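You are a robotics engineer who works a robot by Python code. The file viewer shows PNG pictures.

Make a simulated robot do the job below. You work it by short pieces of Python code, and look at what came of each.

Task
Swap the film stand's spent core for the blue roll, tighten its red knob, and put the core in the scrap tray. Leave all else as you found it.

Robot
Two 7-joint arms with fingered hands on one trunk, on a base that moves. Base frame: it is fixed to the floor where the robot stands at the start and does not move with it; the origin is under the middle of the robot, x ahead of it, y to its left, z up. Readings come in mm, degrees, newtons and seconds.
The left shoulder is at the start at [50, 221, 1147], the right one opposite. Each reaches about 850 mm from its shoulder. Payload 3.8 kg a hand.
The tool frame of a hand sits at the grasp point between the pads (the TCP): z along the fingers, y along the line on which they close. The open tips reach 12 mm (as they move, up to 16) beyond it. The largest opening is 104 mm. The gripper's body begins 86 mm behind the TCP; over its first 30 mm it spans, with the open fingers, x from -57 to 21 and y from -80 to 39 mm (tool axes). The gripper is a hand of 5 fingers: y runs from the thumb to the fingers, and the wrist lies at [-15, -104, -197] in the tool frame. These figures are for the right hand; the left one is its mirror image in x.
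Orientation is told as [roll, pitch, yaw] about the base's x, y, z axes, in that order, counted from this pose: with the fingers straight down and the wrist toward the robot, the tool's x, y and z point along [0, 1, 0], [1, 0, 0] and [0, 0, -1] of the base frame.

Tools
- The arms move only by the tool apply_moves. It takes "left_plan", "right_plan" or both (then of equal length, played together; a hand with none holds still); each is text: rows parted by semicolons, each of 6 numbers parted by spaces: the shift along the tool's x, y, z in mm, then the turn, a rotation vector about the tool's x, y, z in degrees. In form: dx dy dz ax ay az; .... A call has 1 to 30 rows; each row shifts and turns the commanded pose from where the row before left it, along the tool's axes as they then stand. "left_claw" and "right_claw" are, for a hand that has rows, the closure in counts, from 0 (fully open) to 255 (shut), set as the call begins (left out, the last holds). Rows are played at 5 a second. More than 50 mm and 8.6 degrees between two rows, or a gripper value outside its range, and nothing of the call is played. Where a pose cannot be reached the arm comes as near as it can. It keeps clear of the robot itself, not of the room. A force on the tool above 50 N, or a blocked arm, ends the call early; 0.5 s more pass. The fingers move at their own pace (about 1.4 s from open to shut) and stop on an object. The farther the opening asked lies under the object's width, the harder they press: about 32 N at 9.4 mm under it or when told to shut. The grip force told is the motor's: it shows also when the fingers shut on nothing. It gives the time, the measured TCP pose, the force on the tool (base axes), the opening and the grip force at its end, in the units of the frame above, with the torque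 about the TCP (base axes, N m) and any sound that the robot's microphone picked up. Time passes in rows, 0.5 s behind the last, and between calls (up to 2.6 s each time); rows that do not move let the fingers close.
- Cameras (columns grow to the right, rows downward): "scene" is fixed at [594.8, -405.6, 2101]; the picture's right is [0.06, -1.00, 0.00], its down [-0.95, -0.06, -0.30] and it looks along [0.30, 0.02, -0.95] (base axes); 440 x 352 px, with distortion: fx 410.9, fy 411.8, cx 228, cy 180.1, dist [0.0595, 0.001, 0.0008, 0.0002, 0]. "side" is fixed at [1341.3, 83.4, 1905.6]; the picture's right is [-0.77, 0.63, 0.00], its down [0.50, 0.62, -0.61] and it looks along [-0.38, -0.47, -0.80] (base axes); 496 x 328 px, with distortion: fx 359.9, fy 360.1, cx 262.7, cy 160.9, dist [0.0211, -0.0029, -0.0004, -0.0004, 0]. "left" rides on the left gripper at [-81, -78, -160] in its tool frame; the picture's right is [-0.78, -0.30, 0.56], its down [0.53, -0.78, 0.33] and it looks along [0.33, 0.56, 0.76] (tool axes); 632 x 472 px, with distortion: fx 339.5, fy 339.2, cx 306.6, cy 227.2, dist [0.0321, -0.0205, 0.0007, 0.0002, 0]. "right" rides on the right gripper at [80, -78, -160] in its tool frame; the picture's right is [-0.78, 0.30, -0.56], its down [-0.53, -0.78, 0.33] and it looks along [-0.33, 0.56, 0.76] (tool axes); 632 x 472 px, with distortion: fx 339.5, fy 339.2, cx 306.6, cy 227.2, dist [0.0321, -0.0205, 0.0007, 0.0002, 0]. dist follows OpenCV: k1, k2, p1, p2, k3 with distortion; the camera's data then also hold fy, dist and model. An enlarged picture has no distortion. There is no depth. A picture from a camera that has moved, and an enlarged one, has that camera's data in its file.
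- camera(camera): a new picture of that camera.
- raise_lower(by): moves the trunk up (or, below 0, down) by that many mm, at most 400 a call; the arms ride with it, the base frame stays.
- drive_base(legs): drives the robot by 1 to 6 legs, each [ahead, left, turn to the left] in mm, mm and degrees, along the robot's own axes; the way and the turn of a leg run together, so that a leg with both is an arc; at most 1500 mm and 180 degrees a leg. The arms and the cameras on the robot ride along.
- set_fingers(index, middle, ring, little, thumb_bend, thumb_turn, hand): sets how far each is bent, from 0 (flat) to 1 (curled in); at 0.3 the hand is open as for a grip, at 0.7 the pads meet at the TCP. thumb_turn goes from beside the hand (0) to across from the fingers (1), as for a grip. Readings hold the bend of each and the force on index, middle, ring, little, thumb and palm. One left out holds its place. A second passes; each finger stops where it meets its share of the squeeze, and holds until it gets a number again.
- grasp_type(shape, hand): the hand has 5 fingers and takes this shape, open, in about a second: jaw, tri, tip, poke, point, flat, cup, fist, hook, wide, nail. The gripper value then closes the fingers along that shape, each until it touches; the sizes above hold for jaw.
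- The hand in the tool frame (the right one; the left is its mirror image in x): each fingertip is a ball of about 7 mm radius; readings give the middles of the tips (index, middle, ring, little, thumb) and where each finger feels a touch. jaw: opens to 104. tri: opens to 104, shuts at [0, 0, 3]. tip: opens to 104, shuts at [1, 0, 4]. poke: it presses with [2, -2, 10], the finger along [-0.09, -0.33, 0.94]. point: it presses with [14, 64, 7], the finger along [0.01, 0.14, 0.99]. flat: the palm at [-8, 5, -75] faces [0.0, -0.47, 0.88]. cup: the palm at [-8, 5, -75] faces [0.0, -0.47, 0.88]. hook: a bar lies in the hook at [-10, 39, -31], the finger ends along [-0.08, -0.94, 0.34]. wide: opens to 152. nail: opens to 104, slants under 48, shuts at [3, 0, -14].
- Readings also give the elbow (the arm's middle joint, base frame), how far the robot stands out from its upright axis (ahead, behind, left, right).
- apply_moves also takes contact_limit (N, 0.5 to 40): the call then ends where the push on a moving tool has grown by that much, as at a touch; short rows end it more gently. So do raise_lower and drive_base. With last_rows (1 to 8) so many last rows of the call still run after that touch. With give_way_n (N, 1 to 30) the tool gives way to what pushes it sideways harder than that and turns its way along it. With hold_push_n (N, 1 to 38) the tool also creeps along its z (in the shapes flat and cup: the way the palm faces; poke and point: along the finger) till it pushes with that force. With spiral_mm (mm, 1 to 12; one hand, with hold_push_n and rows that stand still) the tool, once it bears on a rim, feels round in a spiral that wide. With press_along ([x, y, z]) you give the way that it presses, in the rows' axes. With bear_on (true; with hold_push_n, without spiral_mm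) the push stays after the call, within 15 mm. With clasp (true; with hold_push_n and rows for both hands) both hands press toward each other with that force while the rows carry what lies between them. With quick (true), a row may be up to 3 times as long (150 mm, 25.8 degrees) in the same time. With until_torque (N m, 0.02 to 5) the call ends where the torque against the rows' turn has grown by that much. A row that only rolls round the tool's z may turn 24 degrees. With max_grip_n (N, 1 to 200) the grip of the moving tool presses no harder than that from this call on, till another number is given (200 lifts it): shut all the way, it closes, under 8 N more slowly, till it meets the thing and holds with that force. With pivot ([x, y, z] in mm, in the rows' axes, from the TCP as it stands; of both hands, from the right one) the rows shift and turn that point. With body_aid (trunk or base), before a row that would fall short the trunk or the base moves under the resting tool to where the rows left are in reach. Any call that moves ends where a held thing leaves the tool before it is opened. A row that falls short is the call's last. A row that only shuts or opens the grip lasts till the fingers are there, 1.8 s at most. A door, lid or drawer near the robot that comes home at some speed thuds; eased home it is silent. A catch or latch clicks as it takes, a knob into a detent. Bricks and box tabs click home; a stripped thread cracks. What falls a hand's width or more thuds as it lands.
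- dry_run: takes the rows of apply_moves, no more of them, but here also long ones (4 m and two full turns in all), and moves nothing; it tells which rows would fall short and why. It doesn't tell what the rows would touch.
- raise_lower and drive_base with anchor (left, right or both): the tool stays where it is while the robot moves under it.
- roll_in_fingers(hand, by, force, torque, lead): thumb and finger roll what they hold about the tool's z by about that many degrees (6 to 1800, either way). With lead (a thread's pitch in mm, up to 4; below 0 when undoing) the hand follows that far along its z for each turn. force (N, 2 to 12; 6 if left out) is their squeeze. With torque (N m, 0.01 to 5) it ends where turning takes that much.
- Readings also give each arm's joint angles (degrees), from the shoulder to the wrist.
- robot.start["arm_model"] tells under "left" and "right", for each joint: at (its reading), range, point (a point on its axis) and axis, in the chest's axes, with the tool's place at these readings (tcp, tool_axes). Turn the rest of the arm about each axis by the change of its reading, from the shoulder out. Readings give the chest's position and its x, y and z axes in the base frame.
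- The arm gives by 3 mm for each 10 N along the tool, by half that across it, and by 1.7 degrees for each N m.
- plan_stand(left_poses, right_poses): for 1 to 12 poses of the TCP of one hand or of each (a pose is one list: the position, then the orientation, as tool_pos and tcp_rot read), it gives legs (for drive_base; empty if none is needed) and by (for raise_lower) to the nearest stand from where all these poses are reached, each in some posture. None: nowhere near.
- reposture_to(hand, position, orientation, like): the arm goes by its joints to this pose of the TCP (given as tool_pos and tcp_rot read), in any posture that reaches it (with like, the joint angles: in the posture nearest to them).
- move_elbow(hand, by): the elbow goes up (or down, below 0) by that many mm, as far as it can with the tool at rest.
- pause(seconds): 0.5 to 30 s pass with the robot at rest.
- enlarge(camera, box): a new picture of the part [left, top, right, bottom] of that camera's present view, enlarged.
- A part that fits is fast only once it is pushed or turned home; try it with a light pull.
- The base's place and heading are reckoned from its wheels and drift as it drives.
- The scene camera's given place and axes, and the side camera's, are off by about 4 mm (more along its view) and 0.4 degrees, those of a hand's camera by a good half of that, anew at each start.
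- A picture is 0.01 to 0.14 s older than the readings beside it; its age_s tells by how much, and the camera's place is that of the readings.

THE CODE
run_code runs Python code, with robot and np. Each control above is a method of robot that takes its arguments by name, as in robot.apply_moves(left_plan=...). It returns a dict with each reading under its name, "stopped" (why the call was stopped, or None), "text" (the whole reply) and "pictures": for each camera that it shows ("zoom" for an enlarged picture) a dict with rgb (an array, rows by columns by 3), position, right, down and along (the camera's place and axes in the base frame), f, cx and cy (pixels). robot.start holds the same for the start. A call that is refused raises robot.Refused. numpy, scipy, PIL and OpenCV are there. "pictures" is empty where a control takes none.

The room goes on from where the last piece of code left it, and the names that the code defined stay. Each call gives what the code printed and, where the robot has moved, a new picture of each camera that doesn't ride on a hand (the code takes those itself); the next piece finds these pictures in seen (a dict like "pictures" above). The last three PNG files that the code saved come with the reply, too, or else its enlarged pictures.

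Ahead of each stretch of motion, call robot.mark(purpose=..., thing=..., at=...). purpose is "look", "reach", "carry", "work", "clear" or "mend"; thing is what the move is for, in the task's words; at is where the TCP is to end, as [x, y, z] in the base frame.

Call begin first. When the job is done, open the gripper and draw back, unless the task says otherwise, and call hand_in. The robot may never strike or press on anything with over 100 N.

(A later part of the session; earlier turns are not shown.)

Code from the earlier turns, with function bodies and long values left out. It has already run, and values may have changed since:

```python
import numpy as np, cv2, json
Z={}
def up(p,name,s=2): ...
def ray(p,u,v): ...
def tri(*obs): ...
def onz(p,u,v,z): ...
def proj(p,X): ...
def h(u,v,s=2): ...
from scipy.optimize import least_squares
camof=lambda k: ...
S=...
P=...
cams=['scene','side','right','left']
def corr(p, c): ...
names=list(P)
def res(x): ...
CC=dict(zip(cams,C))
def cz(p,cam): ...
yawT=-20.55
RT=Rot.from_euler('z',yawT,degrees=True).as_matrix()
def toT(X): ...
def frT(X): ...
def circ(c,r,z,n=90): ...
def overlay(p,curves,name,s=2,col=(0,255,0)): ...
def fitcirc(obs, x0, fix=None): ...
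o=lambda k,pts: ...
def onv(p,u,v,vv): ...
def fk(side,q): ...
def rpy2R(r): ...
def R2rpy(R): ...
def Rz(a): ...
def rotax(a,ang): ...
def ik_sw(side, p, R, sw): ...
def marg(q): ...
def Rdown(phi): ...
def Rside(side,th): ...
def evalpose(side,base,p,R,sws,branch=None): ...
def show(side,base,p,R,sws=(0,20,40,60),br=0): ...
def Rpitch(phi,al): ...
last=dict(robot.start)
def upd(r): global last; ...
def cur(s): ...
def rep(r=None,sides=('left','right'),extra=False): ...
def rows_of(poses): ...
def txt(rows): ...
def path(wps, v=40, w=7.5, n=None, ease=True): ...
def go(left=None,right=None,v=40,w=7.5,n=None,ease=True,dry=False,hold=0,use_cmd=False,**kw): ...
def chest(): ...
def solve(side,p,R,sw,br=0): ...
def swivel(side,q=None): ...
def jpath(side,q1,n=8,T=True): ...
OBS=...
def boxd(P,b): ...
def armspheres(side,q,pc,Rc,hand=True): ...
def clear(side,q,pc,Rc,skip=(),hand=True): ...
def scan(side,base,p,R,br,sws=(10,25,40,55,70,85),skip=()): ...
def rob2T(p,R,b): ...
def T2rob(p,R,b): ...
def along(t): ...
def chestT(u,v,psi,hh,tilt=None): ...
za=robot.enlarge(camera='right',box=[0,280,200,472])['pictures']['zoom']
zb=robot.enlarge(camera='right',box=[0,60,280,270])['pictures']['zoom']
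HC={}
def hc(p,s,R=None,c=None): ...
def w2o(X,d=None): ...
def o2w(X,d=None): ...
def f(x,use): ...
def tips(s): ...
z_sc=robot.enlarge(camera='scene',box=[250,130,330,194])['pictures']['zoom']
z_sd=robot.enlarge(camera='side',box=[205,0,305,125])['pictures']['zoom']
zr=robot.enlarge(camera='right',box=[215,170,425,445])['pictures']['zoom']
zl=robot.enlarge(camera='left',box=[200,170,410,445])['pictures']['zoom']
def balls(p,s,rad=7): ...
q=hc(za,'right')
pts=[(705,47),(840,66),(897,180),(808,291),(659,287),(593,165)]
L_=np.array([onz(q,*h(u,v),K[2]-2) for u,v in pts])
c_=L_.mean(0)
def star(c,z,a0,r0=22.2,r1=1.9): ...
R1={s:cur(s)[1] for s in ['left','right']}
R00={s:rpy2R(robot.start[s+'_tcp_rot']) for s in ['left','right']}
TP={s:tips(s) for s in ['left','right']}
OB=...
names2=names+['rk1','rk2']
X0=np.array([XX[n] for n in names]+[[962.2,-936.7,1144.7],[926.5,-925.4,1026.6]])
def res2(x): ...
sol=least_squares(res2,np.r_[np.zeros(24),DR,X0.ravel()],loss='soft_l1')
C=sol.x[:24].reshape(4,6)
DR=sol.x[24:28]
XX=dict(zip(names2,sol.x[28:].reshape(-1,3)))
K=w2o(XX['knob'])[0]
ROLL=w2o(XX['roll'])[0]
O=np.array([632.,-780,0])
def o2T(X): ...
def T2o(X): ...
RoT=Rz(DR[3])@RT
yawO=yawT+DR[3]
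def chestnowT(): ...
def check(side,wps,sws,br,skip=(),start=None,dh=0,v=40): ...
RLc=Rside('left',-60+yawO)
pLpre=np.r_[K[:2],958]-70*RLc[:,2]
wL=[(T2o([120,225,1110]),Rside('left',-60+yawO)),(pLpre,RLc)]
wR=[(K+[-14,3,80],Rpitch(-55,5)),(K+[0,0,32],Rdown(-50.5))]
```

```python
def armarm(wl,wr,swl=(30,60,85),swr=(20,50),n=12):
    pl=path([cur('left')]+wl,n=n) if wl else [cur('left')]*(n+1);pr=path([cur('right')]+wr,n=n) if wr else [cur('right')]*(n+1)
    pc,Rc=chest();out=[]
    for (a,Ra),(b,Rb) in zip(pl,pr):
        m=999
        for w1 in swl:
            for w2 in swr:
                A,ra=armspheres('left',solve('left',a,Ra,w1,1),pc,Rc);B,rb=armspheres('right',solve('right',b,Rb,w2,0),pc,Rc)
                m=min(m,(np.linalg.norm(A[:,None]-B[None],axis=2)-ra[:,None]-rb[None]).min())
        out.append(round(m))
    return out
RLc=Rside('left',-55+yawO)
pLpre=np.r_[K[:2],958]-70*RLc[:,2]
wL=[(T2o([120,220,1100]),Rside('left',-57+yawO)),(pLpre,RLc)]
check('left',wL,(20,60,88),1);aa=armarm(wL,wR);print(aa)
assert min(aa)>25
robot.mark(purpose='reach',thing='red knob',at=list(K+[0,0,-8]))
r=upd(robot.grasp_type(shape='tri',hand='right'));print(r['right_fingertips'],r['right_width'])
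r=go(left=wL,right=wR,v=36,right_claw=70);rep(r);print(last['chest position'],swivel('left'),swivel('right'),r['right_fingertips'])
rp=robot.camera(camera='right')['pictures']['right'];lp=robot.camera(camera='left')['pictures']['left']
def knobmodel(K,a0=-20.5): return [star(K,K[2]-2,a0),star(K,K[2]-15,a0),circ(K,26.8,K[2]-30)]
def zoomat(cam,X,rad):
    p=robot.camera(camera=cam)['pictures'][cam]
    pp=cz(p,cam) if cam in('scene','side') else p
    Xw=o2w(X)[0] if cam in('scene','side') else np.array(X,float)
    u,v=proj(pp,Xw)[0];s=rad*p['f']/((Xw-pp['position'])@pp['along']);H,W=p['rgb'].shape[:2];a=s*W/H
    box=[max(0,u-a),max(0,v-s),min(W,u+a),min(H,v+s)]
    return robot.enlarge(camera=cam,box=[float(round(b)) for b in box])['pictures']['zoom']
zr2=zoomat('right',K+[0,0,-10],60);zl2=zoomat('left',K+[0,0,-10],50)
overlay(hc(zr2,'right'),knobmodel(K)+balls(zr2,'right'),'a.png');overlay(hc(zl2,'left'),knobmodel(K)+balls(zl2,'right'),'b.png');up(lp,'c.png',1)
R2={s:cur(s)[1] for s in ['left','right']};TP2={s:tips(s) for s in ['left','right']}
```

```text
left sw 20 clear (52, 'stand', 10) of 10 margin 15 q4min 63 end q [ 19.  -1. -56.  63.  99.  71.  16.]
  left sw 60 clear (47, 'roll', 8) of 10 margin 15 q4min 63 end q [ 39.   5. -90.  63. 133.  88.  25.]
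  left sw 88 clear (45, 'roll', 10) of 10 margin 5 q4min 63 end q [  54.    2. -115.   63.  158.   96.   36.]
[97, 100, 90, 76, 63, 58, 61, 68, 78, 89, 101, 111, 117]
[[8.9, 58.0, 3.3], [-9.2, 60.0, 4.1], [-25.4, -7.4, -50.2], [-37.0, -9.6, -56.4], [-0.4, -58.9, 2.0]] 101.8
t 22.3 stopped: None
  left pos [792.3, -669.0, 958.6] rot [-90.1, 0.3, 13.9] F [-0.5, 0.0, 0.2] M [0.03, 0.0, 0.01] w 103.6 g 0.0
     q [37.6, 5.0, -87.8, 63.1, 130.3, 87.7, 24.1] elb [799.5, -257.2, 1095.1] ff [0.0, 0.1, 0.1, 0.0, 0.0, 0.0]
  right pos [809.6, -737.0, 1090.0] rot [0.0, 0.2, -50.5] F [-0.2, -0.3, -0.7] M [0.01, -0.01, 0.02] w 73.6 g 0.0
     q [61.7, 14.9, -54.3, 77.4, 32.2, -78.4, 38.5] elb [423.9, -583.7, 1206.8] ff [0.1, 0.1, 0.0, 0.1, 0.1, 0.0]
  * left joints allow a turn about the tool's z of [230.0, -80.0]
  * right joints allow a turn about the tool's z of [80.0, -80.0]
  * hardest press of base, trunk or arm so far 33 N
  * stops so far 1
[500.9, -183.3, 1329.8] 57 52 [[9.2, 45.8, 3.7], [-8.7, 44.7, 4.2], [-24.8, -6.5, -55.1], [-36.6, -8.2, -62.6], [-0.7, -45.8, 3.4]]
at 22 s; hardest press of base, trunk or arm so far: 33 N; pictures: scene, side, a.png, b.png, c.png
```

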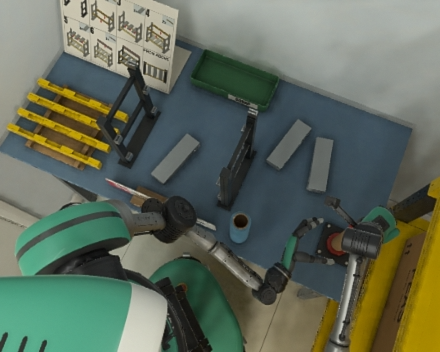

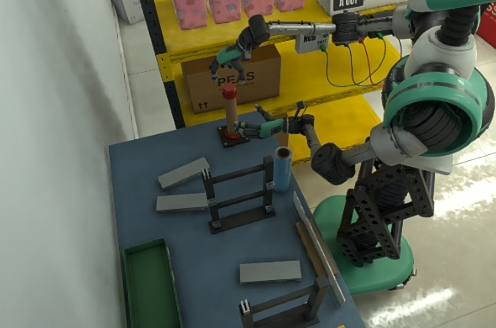

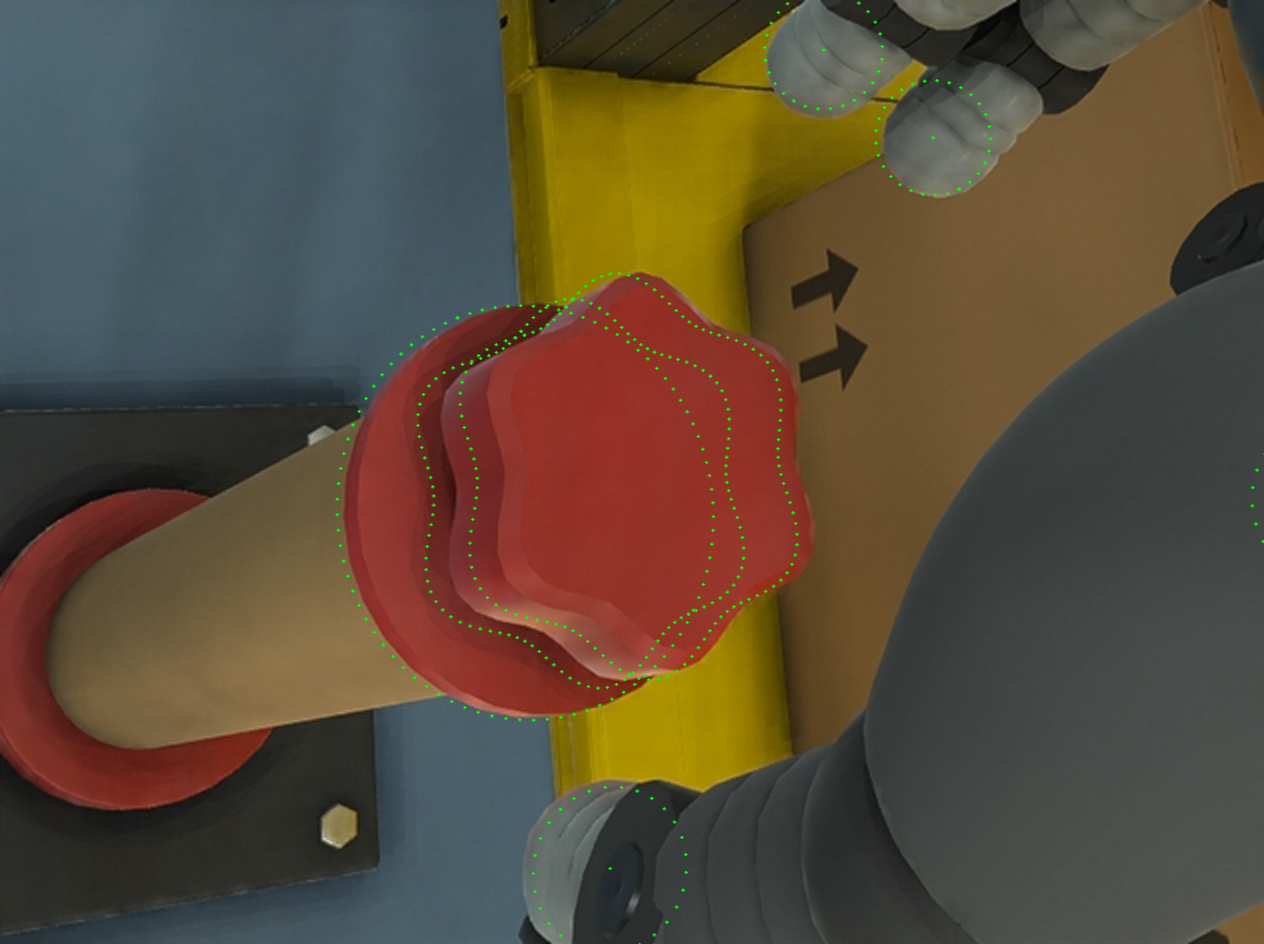

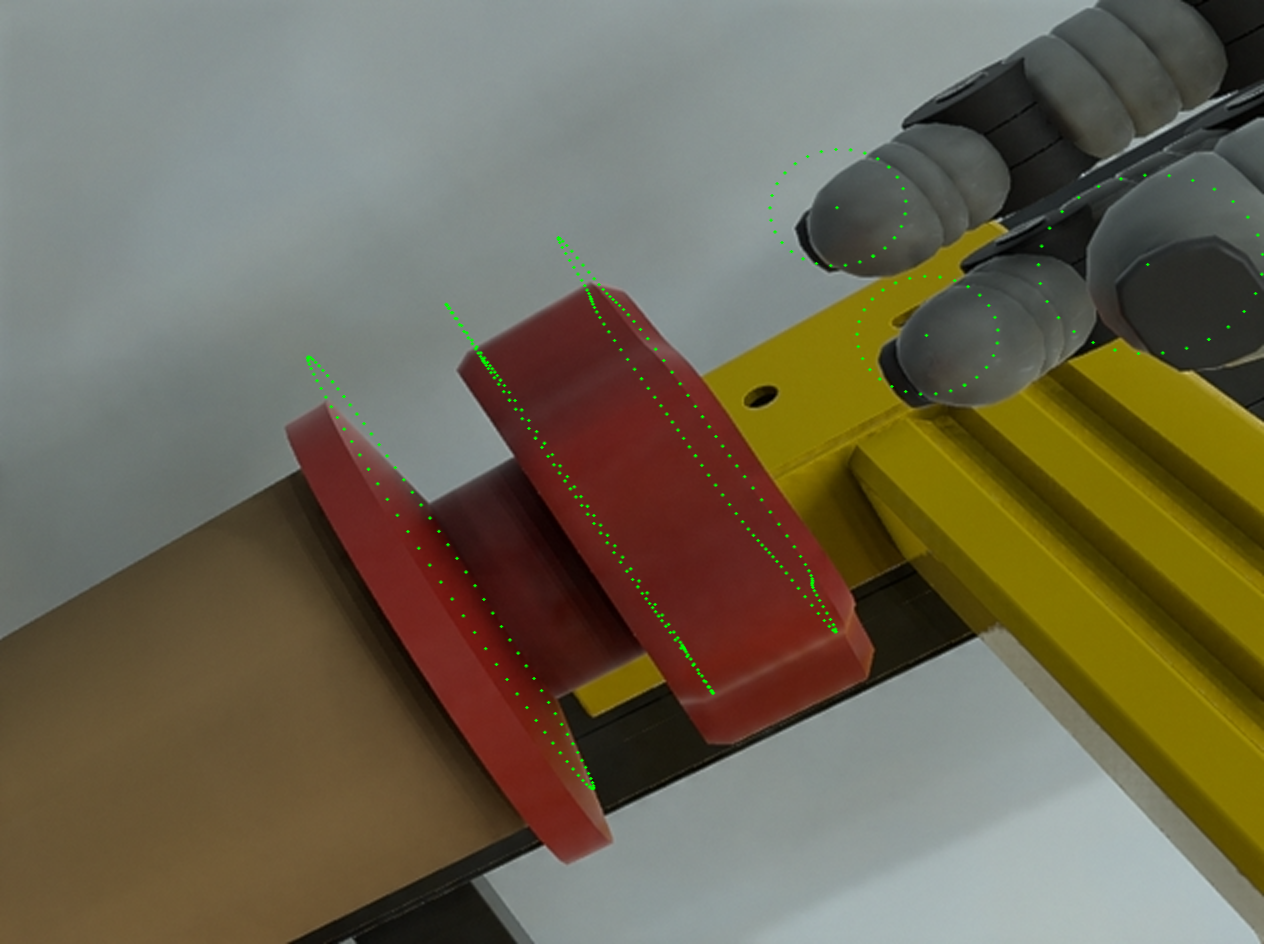

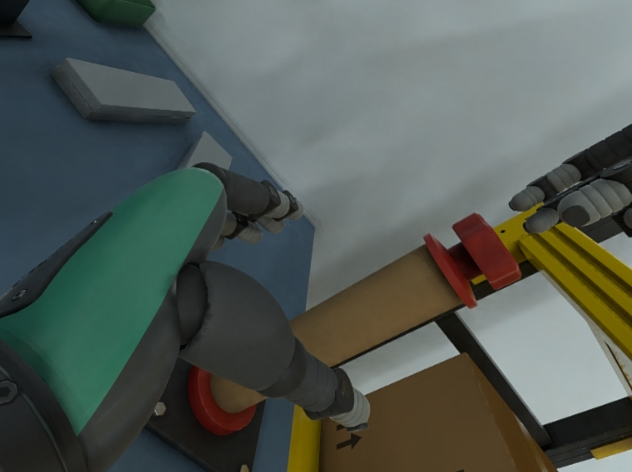

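```python
KR=K+[-1.3,-1.0,0.7];zg=KR[2]-5
robot.mark(purpose='reach',thing='red knob',at=[KR[0],KR[1],zg])
r=go(right=[(np.r_[KR[:2],zg],Rdown(-50.5))],v=16);rep(r,('right',))
r=upd(robot.apply_moves(right_plan='0 0 0 0 0 0',right_claw=255));rep(r,('right',));print(r['right_fingertips'])
zr2=zoomat('right',KR+[0,0,-10],50);zl2=zoomat('left',K+[0,0,-5],55)
overlay(hc(zr2,'right'),knobmodel(KR)+balls(zr2,'right'),'a.png');up(zl2,'b.png')
```

```text
t 24.3 stopped: None
  right pos [809.8, -738.9, 1055.1] rot [0.0, 0.1, -50.5] F [0.6, -0.5, 0.0] M [0.02, 0.0, 0.01] w 73.6 g 0.0
     q [58.8, 14.9, -55.3, 75.5, 30.3, -74.3, 38.7] elb [419.4, -575.4, 1194.7] ff [0.0, 0.0, 0.0, 0.0, 0.0, 0.0]
  * right joints allow a turn about the tool's z of [70.0, -80.0]
  * hardest press of base, trunk or arm so far 33 N
  * stops so far 1
t 26.7 stopped: None
  right pos [810.8, -737.2, 1054.8] rot [0.0, 0.2, -50.6] F [1.0, 1.1, 0.8] M [-0.01, -0.02, -0.13] w 32.5 g 31.9
     q [58.8, 14.8, -55.3, 75.5, 30.1, -74.4, 38.9] elb [421.0, -575.0, 1192.3] ff [11.9, 13.9, 0.0, 0.0, 26.0, 0.0]
  * left_mean force [-0.18, -0.05, 0.1]
  * right_mean force [0.65, -0.19, 0.13]
  * right_touch [[7.6, 20.1, 4.0], [-8.3, 22.2, 3.7], None, None, [1.5, -19.8, 3.1]]
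  * right joints allow a turn about the tool's z of [70.0, -80.0]
  * hardest press of base, trunk or arm so far 33 N
  * stops so far 1
[[9.6, 22.8, 3.7], [-10.2, 25.6, 3.0], [-24.3, -7.4, -60.4], [-35.0, -7.8, -66.9], [3.4, -22.4, 1.8]]
at 27 s; hardest press of base, trunk or arm so far: 33 N; pictures: scene, side, a.png, b.png
```

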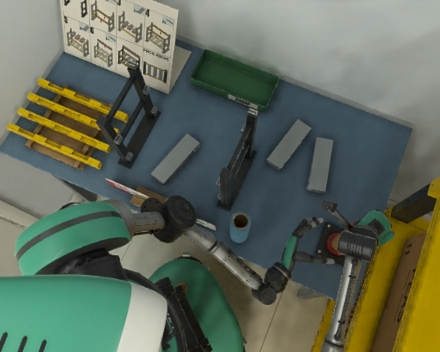

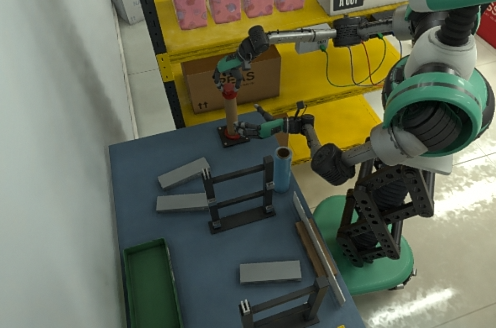

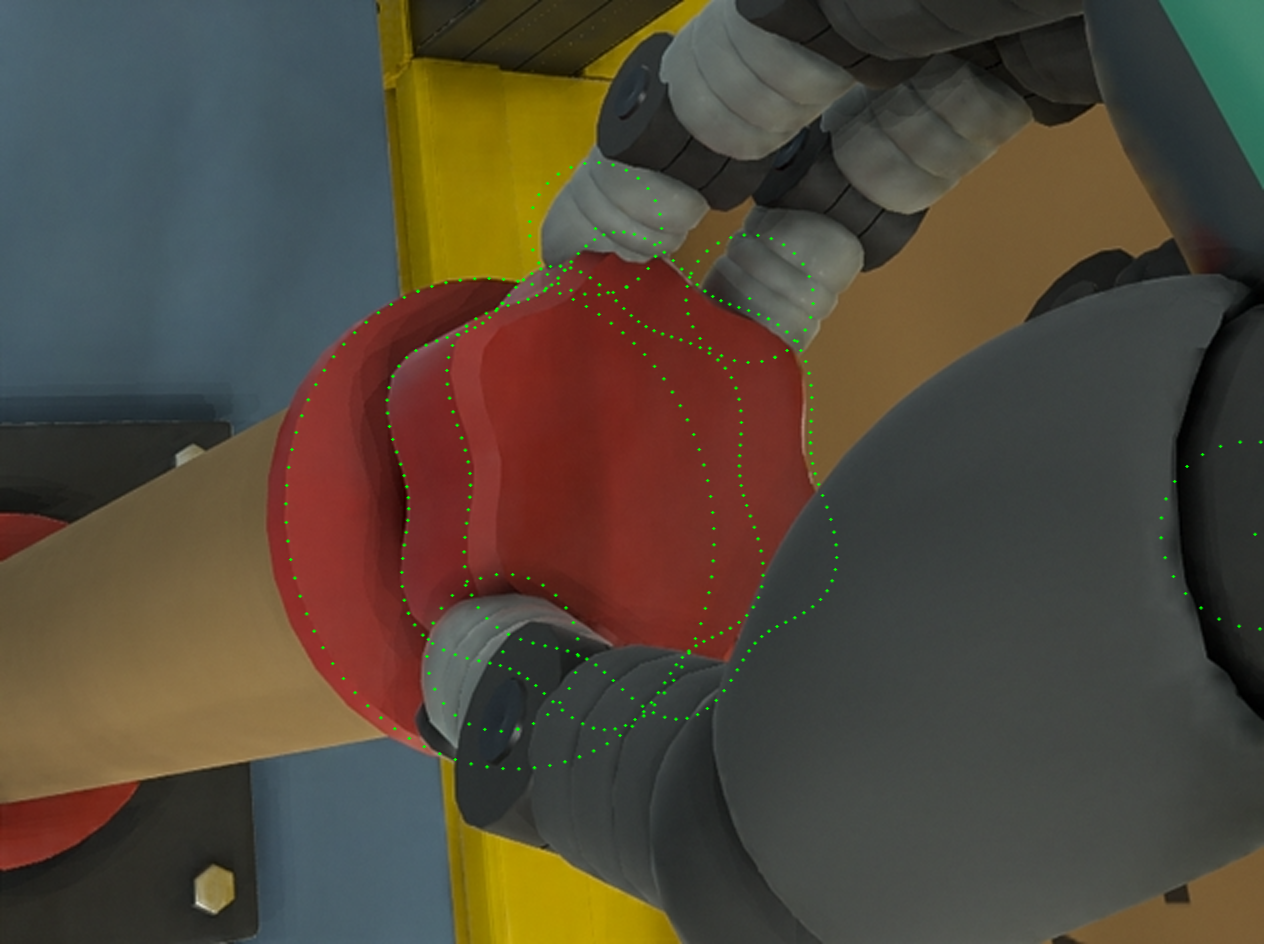

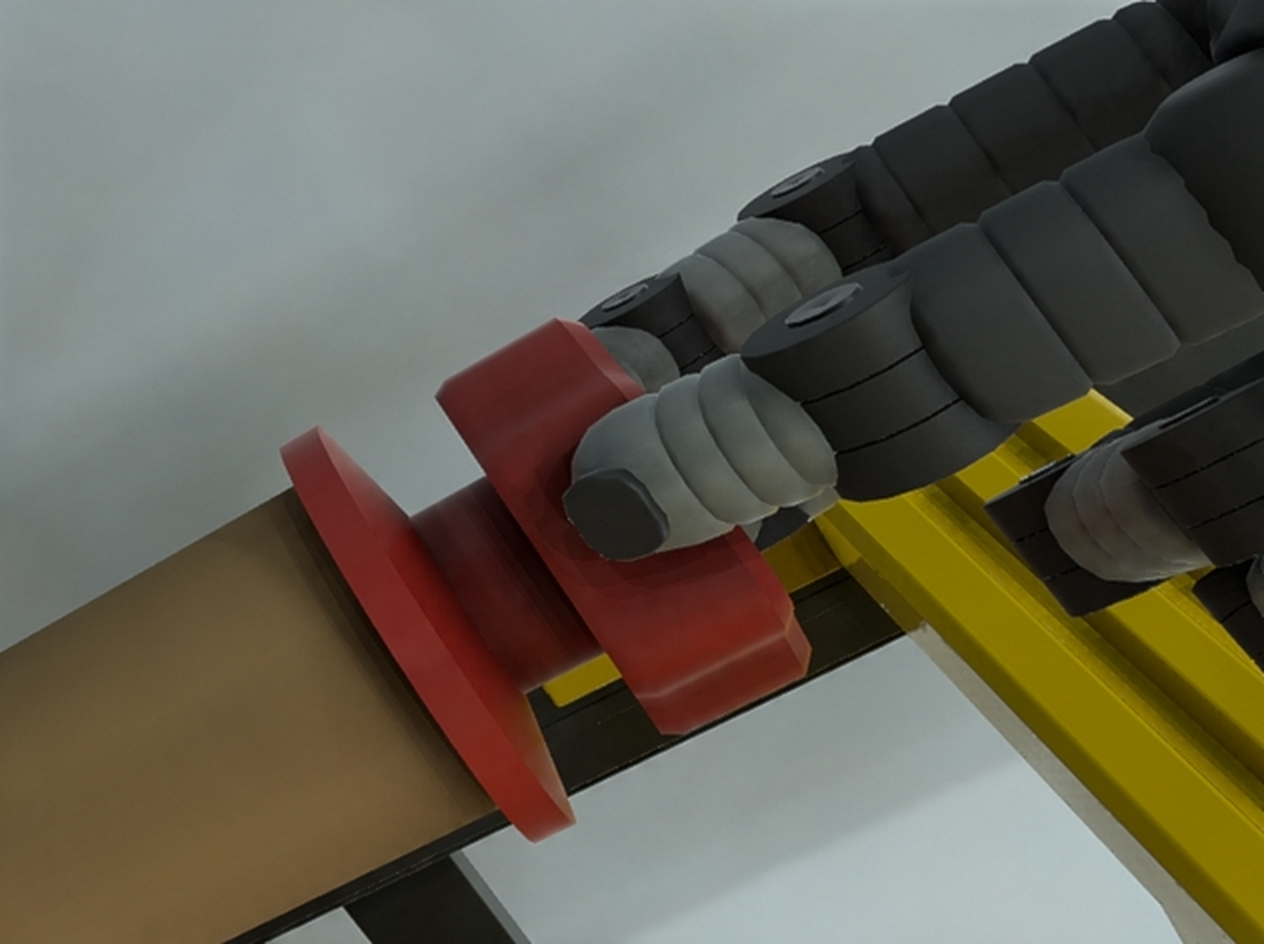

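```python
robot.mark(purpose='work',thing='red knob (unscrew)',at=[KR[0],KR[1],zg])
r=upd(robot.apply_moves(right_plan='0 0 0 0 0 -3; 0 0 0 0 0 -4; 0 0 0 0 0 -4',until_torque=1.2));rep(r,('right',));print(r['right_fingertips'])
zr2=zoomat('right',KR+[0,0,-10],50)
overlay(hc(zr2,'right'),knobmodel(KR)[:1]+knobmodel(KR,-10)[:1],'a.png')
```

```text
t 27.7 stopped: None
  right pos [810.4, -737.4, 1054.8] rot [0.0, -0.3, -40.2] F [0.8, 2.0, -0.3] M [0.03, 0.05, -0.24] w 32.5 g 32.3
     q [58.6, 16.7, -54.4, 75.4, 36.8, -69.7, 26.8] elb [411.8, -580.9, 1191.7] ff [12.4, 16.5, 0.0, 0.0, 28.4, 0.1]
  * right_touch [[7.7, 19.1, 3.0], [-8.3, 23.1, 3.5], None, None, [1.6, -19.5, 2.0]]
  * right joints allow a turn about the tool's z of [80.0, -70.0]
  * hardest press of base, trunk or arm so far 33 N
  * stops so far 1
[[9.8, 23.2, 3.4], [-10.2, 25.6, 3.0], [-25.1, -5.3, -65.8], [-36.7, -5.3, -69.4], [4.0, -24.0, 2.2]]
at 28 s; hardest press of base, trunk or arm so far: 33 N; pictures: scene, side, a.png
```

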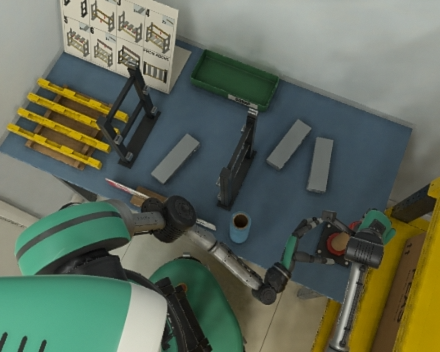

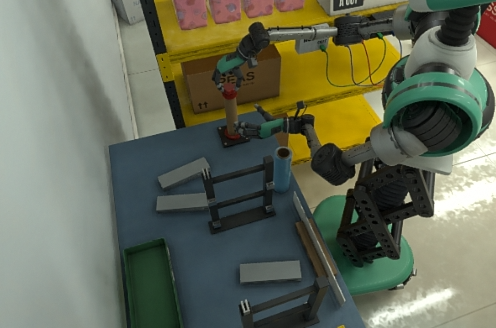

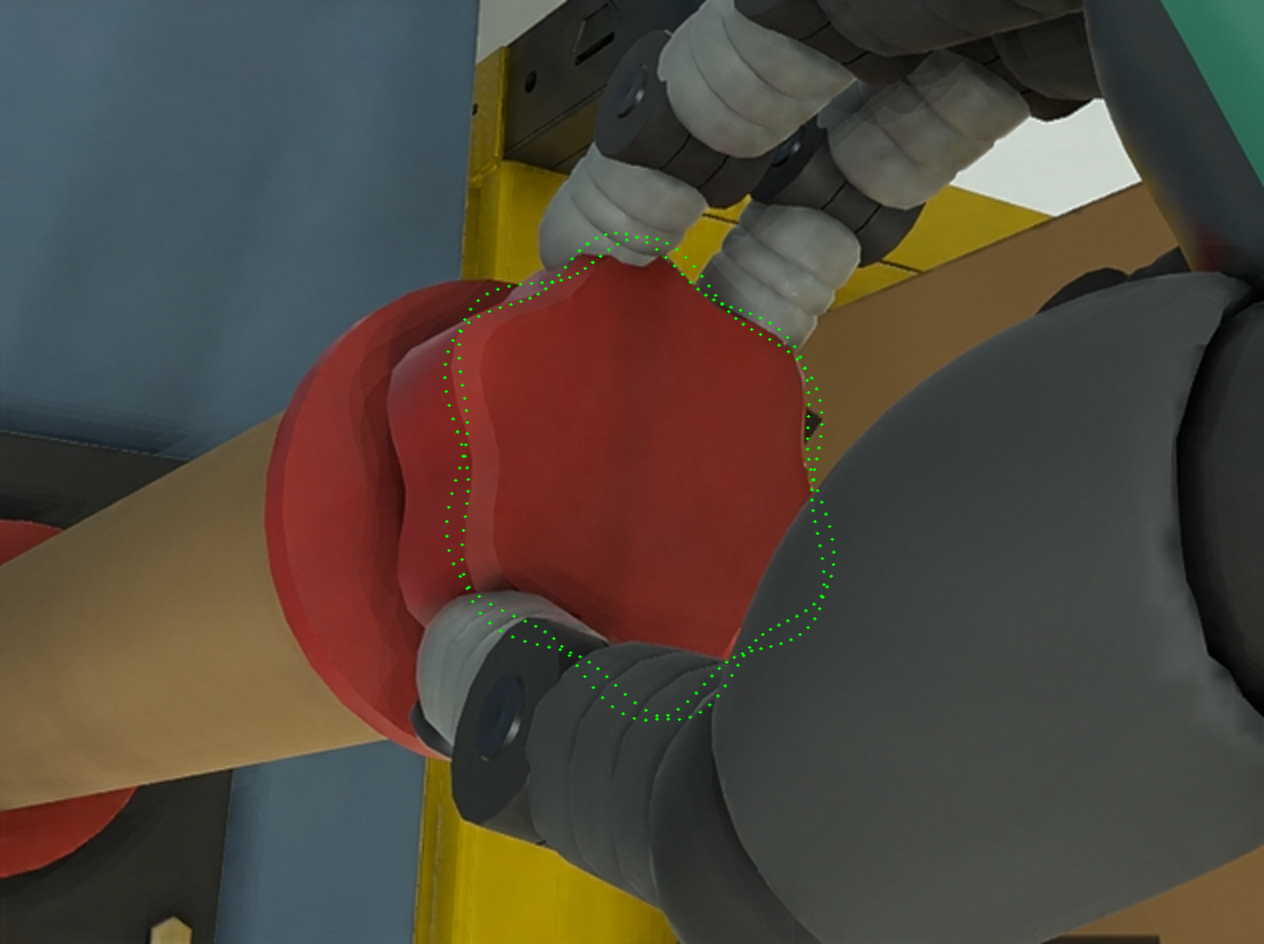

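```python
def turnrows(deg,dz=0,step=12,dx=0,dy=0):
    n=max(2,int(np.ceil(abs(deg)/step+1.0)));wt=np.ones(n)
    if n>=4: wt[0]=wt[-1]=.5
    wt/=wt.sum();rows=[];a=0
    for w_ in wt:
        sh=Rz(-a)@np.array([dx,dy,dz])*w_;rows.append([*sh,0,0,deg*w_]);a+=deg*w_
    return txt(rows)
r=upd(robot.apply_moves(right_plan=turnrows(-49,-0.4,10),until_torque=0.8));rep(r,('right',));print(r['right_fingertips'],swivel('right'),clear('right',last['right_joint angles'],*chestnowT(),skip=('stand',)))
zr2=zoomat('right',KR+[0,0,-10],50);zl2=zoomat('left',K+[0,0,-20],45)
overlay(hc(zr2,'right'),knobmodel(KR,40),'a.png');up(zl2,'b.png')
```

```text
t 29.2 stopped: None
  right pos [807.4, -737.8, 1054.5] rot [0.1, 0.0, 9.3] F [-4.4, 4.5, -0.7] M [-0.01, 0.05, -0.02] w 31.5 g 32.3
     q [64.4, 12.2, -49.1, 53.2, 72.8, -70.8, -42.4] elb [436.2, -583.2, 1219.5] ff [13.6, 14.8, 0.0, 0.0, 27.0, 0.0]
  * right_touch [[6.4, 17.5, 2.9], [-8.1, 21.6, 3.5], None, None, [-2.0, -19.7, 2.3]]
  * right joints allow a turn about the tool's z of [130.0, -20.0]
  * hardest press of base, trunk or arm so far 33 N
  * stops so far 1
[[8.8, 21.3, 2.9], [-9.2, 26.1, 2.8], [-25.1, -3.7, -64.5], [-36.7, -5.3, -69.4], [-1.7, -24.1, 1.5]] 48 (71, 'goods')
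at 29 s; hardest press of base, trunk or arm so far: 33 N; pictures: scene, side, a.png, b.png
```

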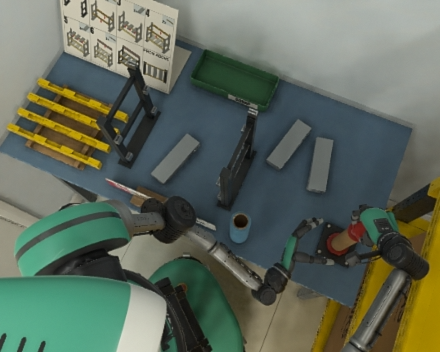

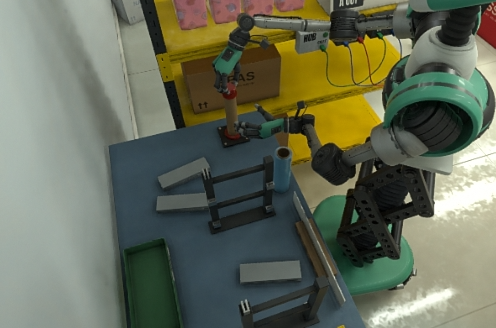

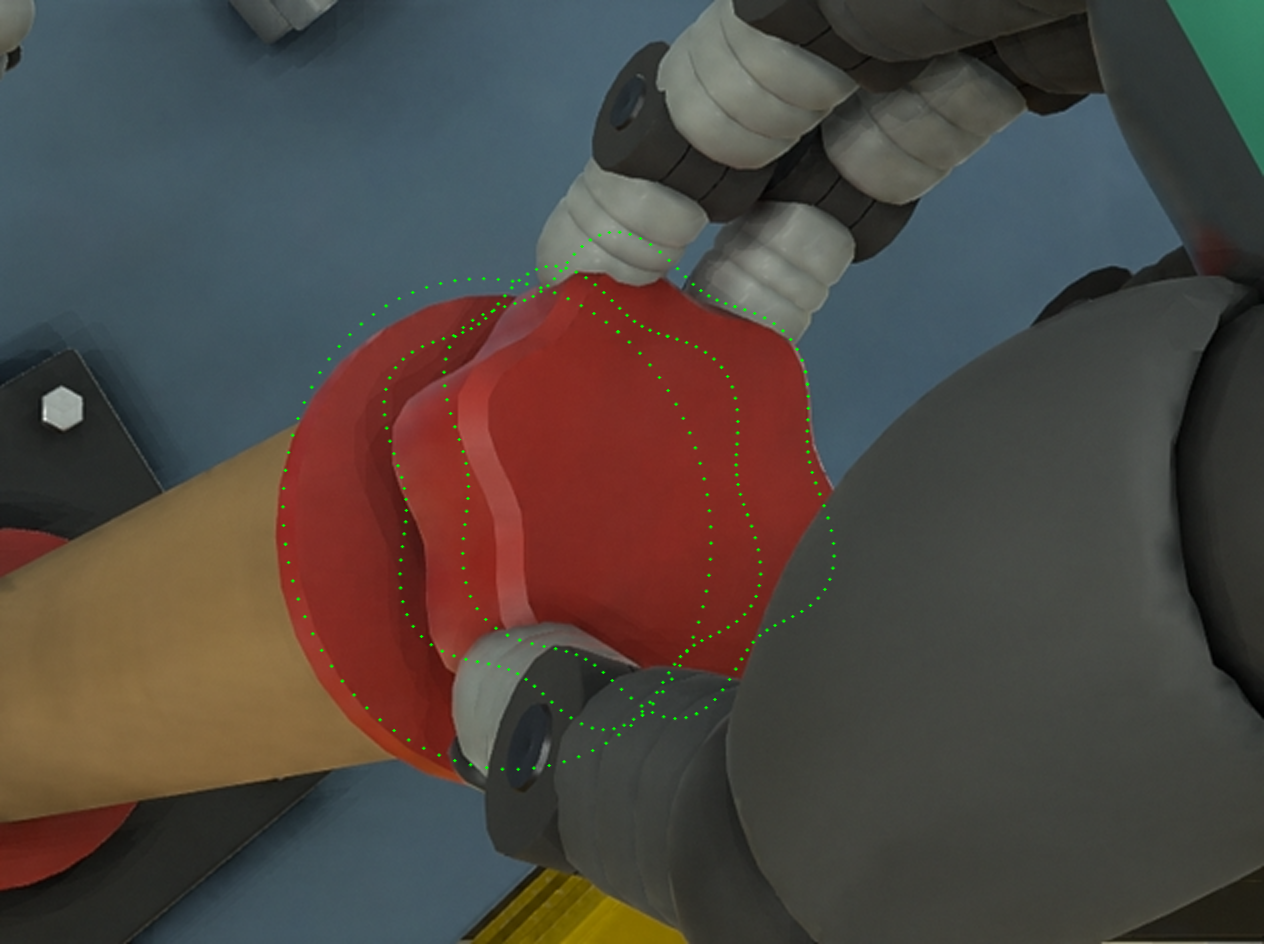

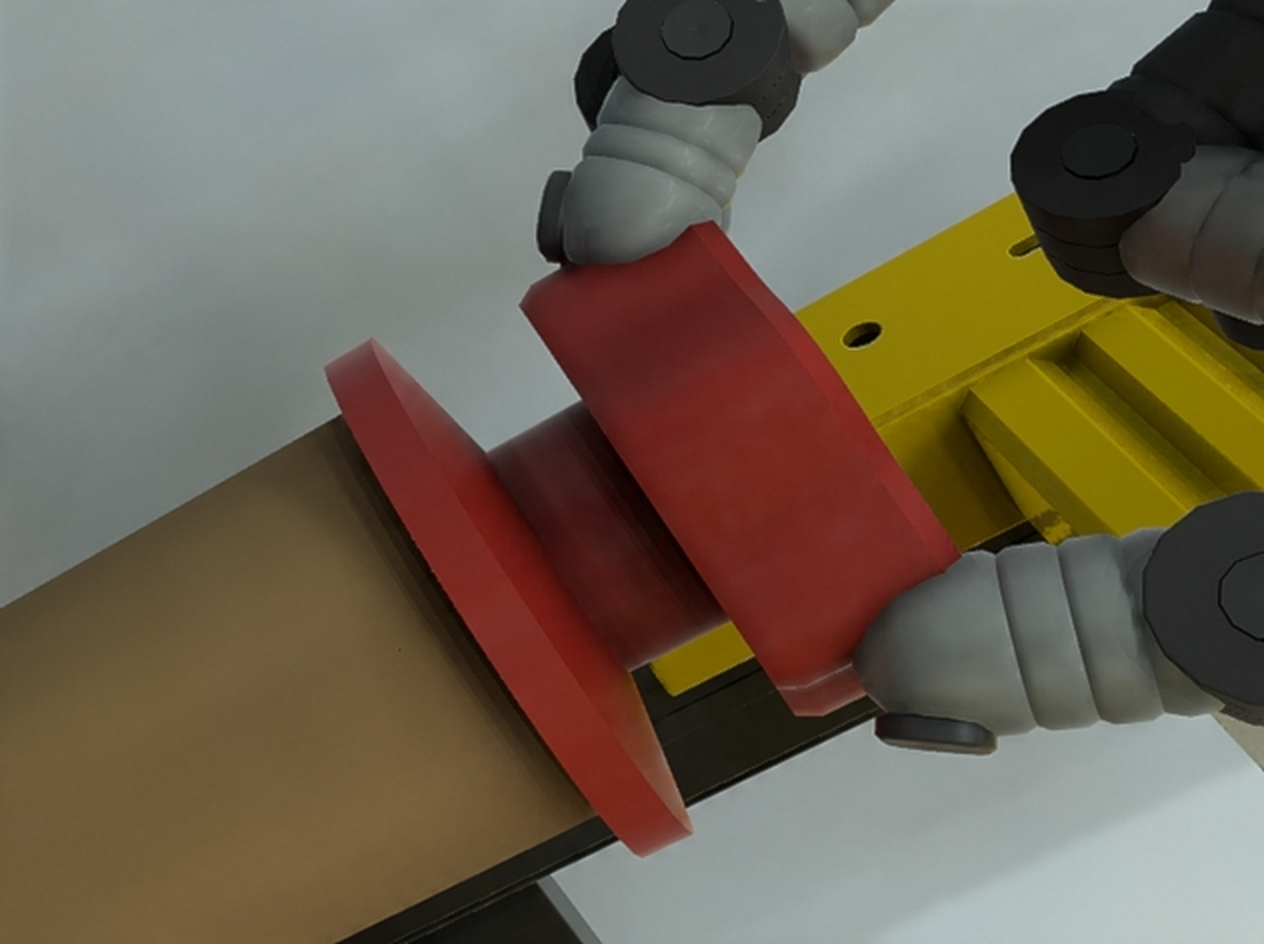

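```python
BOXL=None
def flange():
    global BOXL
    if BOXL is None:
        p=robot.camera(camera='left')['pictures']['left'];u,v=proj(p,K+[-4,0,-22])[0];BOXL=[round(u-100),round(v-75),round(u+100),round(v+75)]
    p=robot.enlarge(camera='left',box=BOXL)['pictures']['zoom'];im=p['rgb'].astype(int)
    red=(im[...,0]>1.9*im[...,1])&(im[...,0]>1.8*im[...,2])&(im[...,0]>60)
    # height of the flange's lower near rim, sampled on the surface facing the camera
    c=K[:2]+np.array([-4.5,-1.5]);d=p['position'][:2]-c;a0=np.arctan2(d[1],d[0]);out=[]
    for da in (-0.5,0,0.5):
        zs=np.arange(1015,1060,0.05);X=np.c_[np.full(len(zs),c[0]+26.8*np.cos(a0+da)),np.full(len(zs),c[1]+26.8*np.sin(a0+da)),zs]
        uv=proj(p,X).round().astype(int);m=red[uv[:,1].clip(0,red.shape[0]-1),uv[:,0].clip(0,red.shape[1]-1)]
        m=np.convolve(m,np.ones(20),'valid')>=20;out.append(zs[np.argmax(m)])
    return np.round(out,2),p
f0,p_=flange();print('flange',f0)
def back(deg,target,claw=100,step=18):
    p,R=cur('right');d=R.T@(np.array(target)-p)
    return upd(robot.apply_moves(right_plan='0 0 0 0 0 0; 0 0 0 0 0 0; '+turnrows(deg,d[2],step,d[0],d[1]),right_claw=claw))
def stroke(deg,dz,step=15,nz=3,**kw):
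    return upd(robot.apply_moves(right_plan='0 0 0 0 0 0; '*nz+turnrows(deg,dz,step),right_claw=255,**kw))
def short(r): print('t',r['clock'],r['stopped'],'pos',r['right_tool_pos'],'rot',r['right_tcp_rot'],'F',r['right_ft_force'],'M',r['right_moment'],'w',r['right_width'],'ff',r['right_finger forces'],'touch',r.get('right_touch'),'elb',o2T(r['right_elbow']).round(0),[k for k in r if 'leant' in k or 'sound' in k or 'heard' in k])
p,R=cur('right')
r=back(120,[p[0]-0.5,p[1],1052.8]);short(r);print(r['right_joint angles'])
r=upd(robot.apply_moves(right_plan='0 0 0 0 0 0; 0 0 0 0 0 0; 0 0 0 0 0 0',right_claw=255));short(r)
zr2=zoomat('right',KR+[0,0,-10],50)
overlay(hc(zr2,'right'),knobmodel(KR,40),'a.png')
```

```text
flange [1019.65 1019.6  1019.5 ]
t 33.5 None pos [809.6, -738.4, 1053.7] rot [0.2, -0.4, -110.6] F [-0.1, -0.3, 0.5] M [0.04, -0.03, -0.02] w 62.7 ff [0.0, 0.0, 0.1, 0.0, 0.1, 0.0] touch None elb [-190.  183. 1231.] []
[67.3, -4.7, -60.3, 49.8, 14.3, -99.9, 92.3]
t 35.8 None pos [809.1, -738.4, 1052.8] rot [0.1, -0.4, -110.5] F [-0.6, -0.7, -0.1] M [0.0, -0.01, -0.02] w 32.8 ff [10.2, 11.9, 0.0, 0.0, 20.4, 0.0] touch [[7.1, 24.0, 4.1], [-6.4, 19.8, 4.5], None, None, [-0.1, -20.2, 3.1]] elb [-185.  185. 1233.] []
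at 36 s; hardest press of base, trunk or arm so far: 33 N; pictures: scene, side, a.png
```

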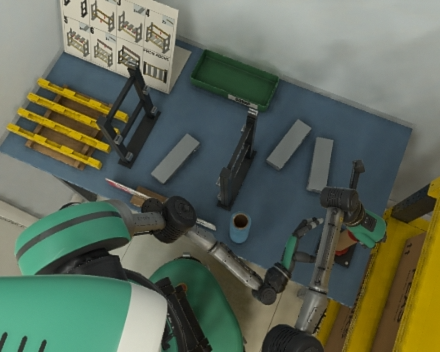

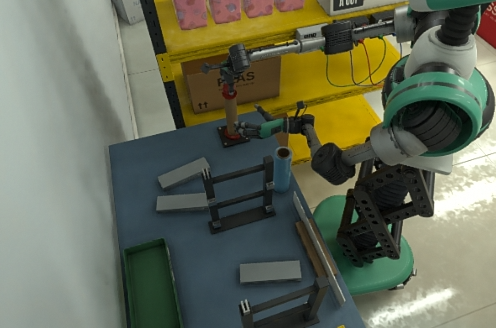

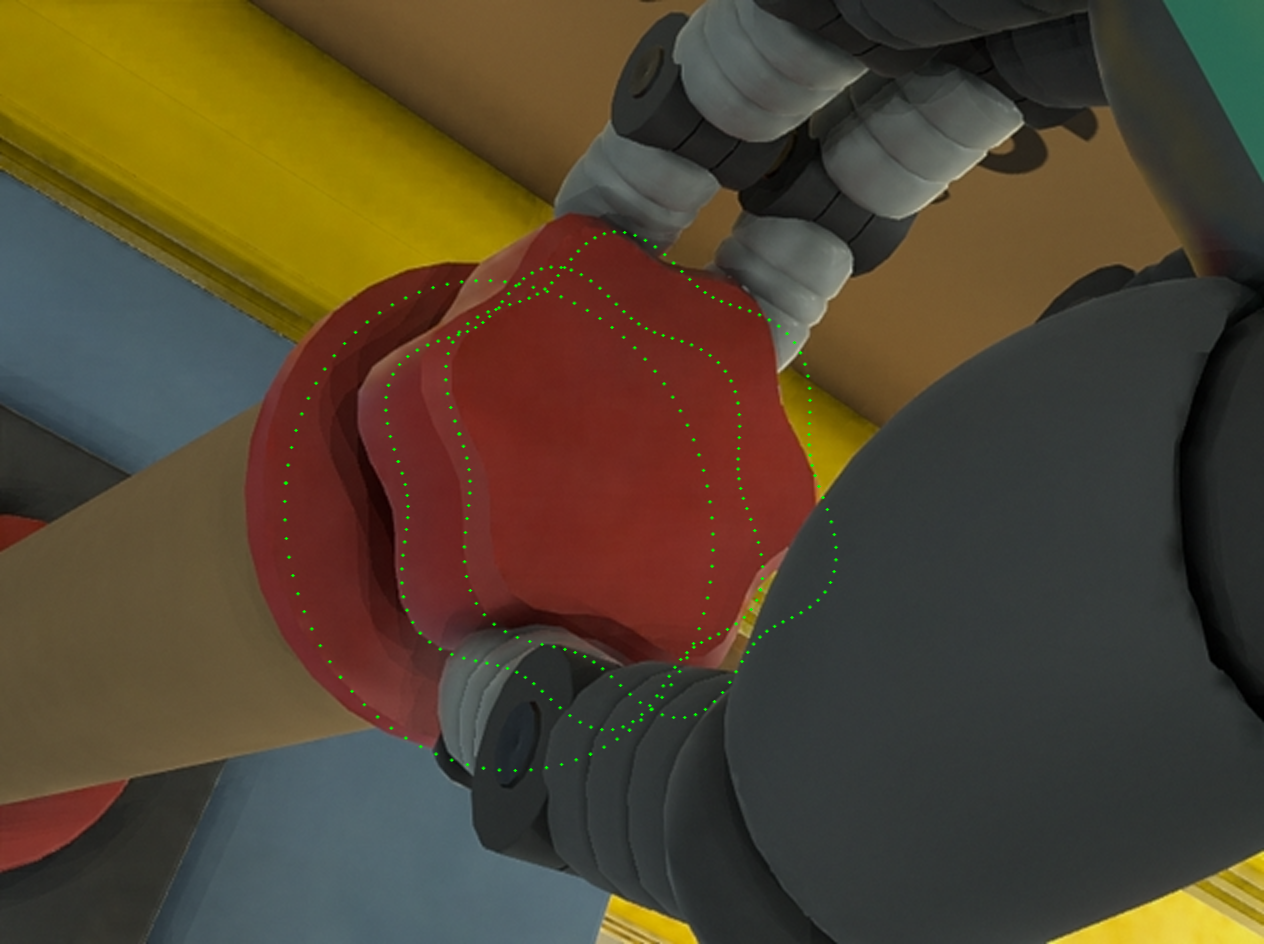

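```python
AX=np.array([809.6,-741.5])
p,R=cur('right');pv=R.T@(np.r_[AX,p[2]]-p);print(pv)
r=upd(robot.apply_moves(right_plan=turnrows(-120,-1.2,15),pivot=[float(pv[0]),float(pv[1]),0]));short(r)
f1,p_=flange();print(f1);up(p_,'b.png')
zr2=zoomat('right',KR+[0,0,-10],50);KR=np.r_[AX,1056.5]
overlay(hc(zr2,'right'),knobmodel(KR,40),'a.png')
```

```text
[1.55 2.73 0.02]
t 38.0 None pos [807.9, -742.8, 1054.2] rot [-0.1, -0.4, 10.0] F [1.2, 1.9, -0.7] M [0.02, -0.02, -0.01] w 30.7 ff [14.1, 17.0, 0.0, 0.0, 25.2, 0.0] touch [[6.5, 24.5, 3.6], [-7.0, 20.9, 4.3], None, None, [0.6, -20.1, 2.6]] elb [-246.  105. 1231.] []
[1020.   1019.95 1020.  ]
at 38 s; hardest press of base, trunk or arm so far: 33 N; pictures: scene, side, b.png, a.png
```

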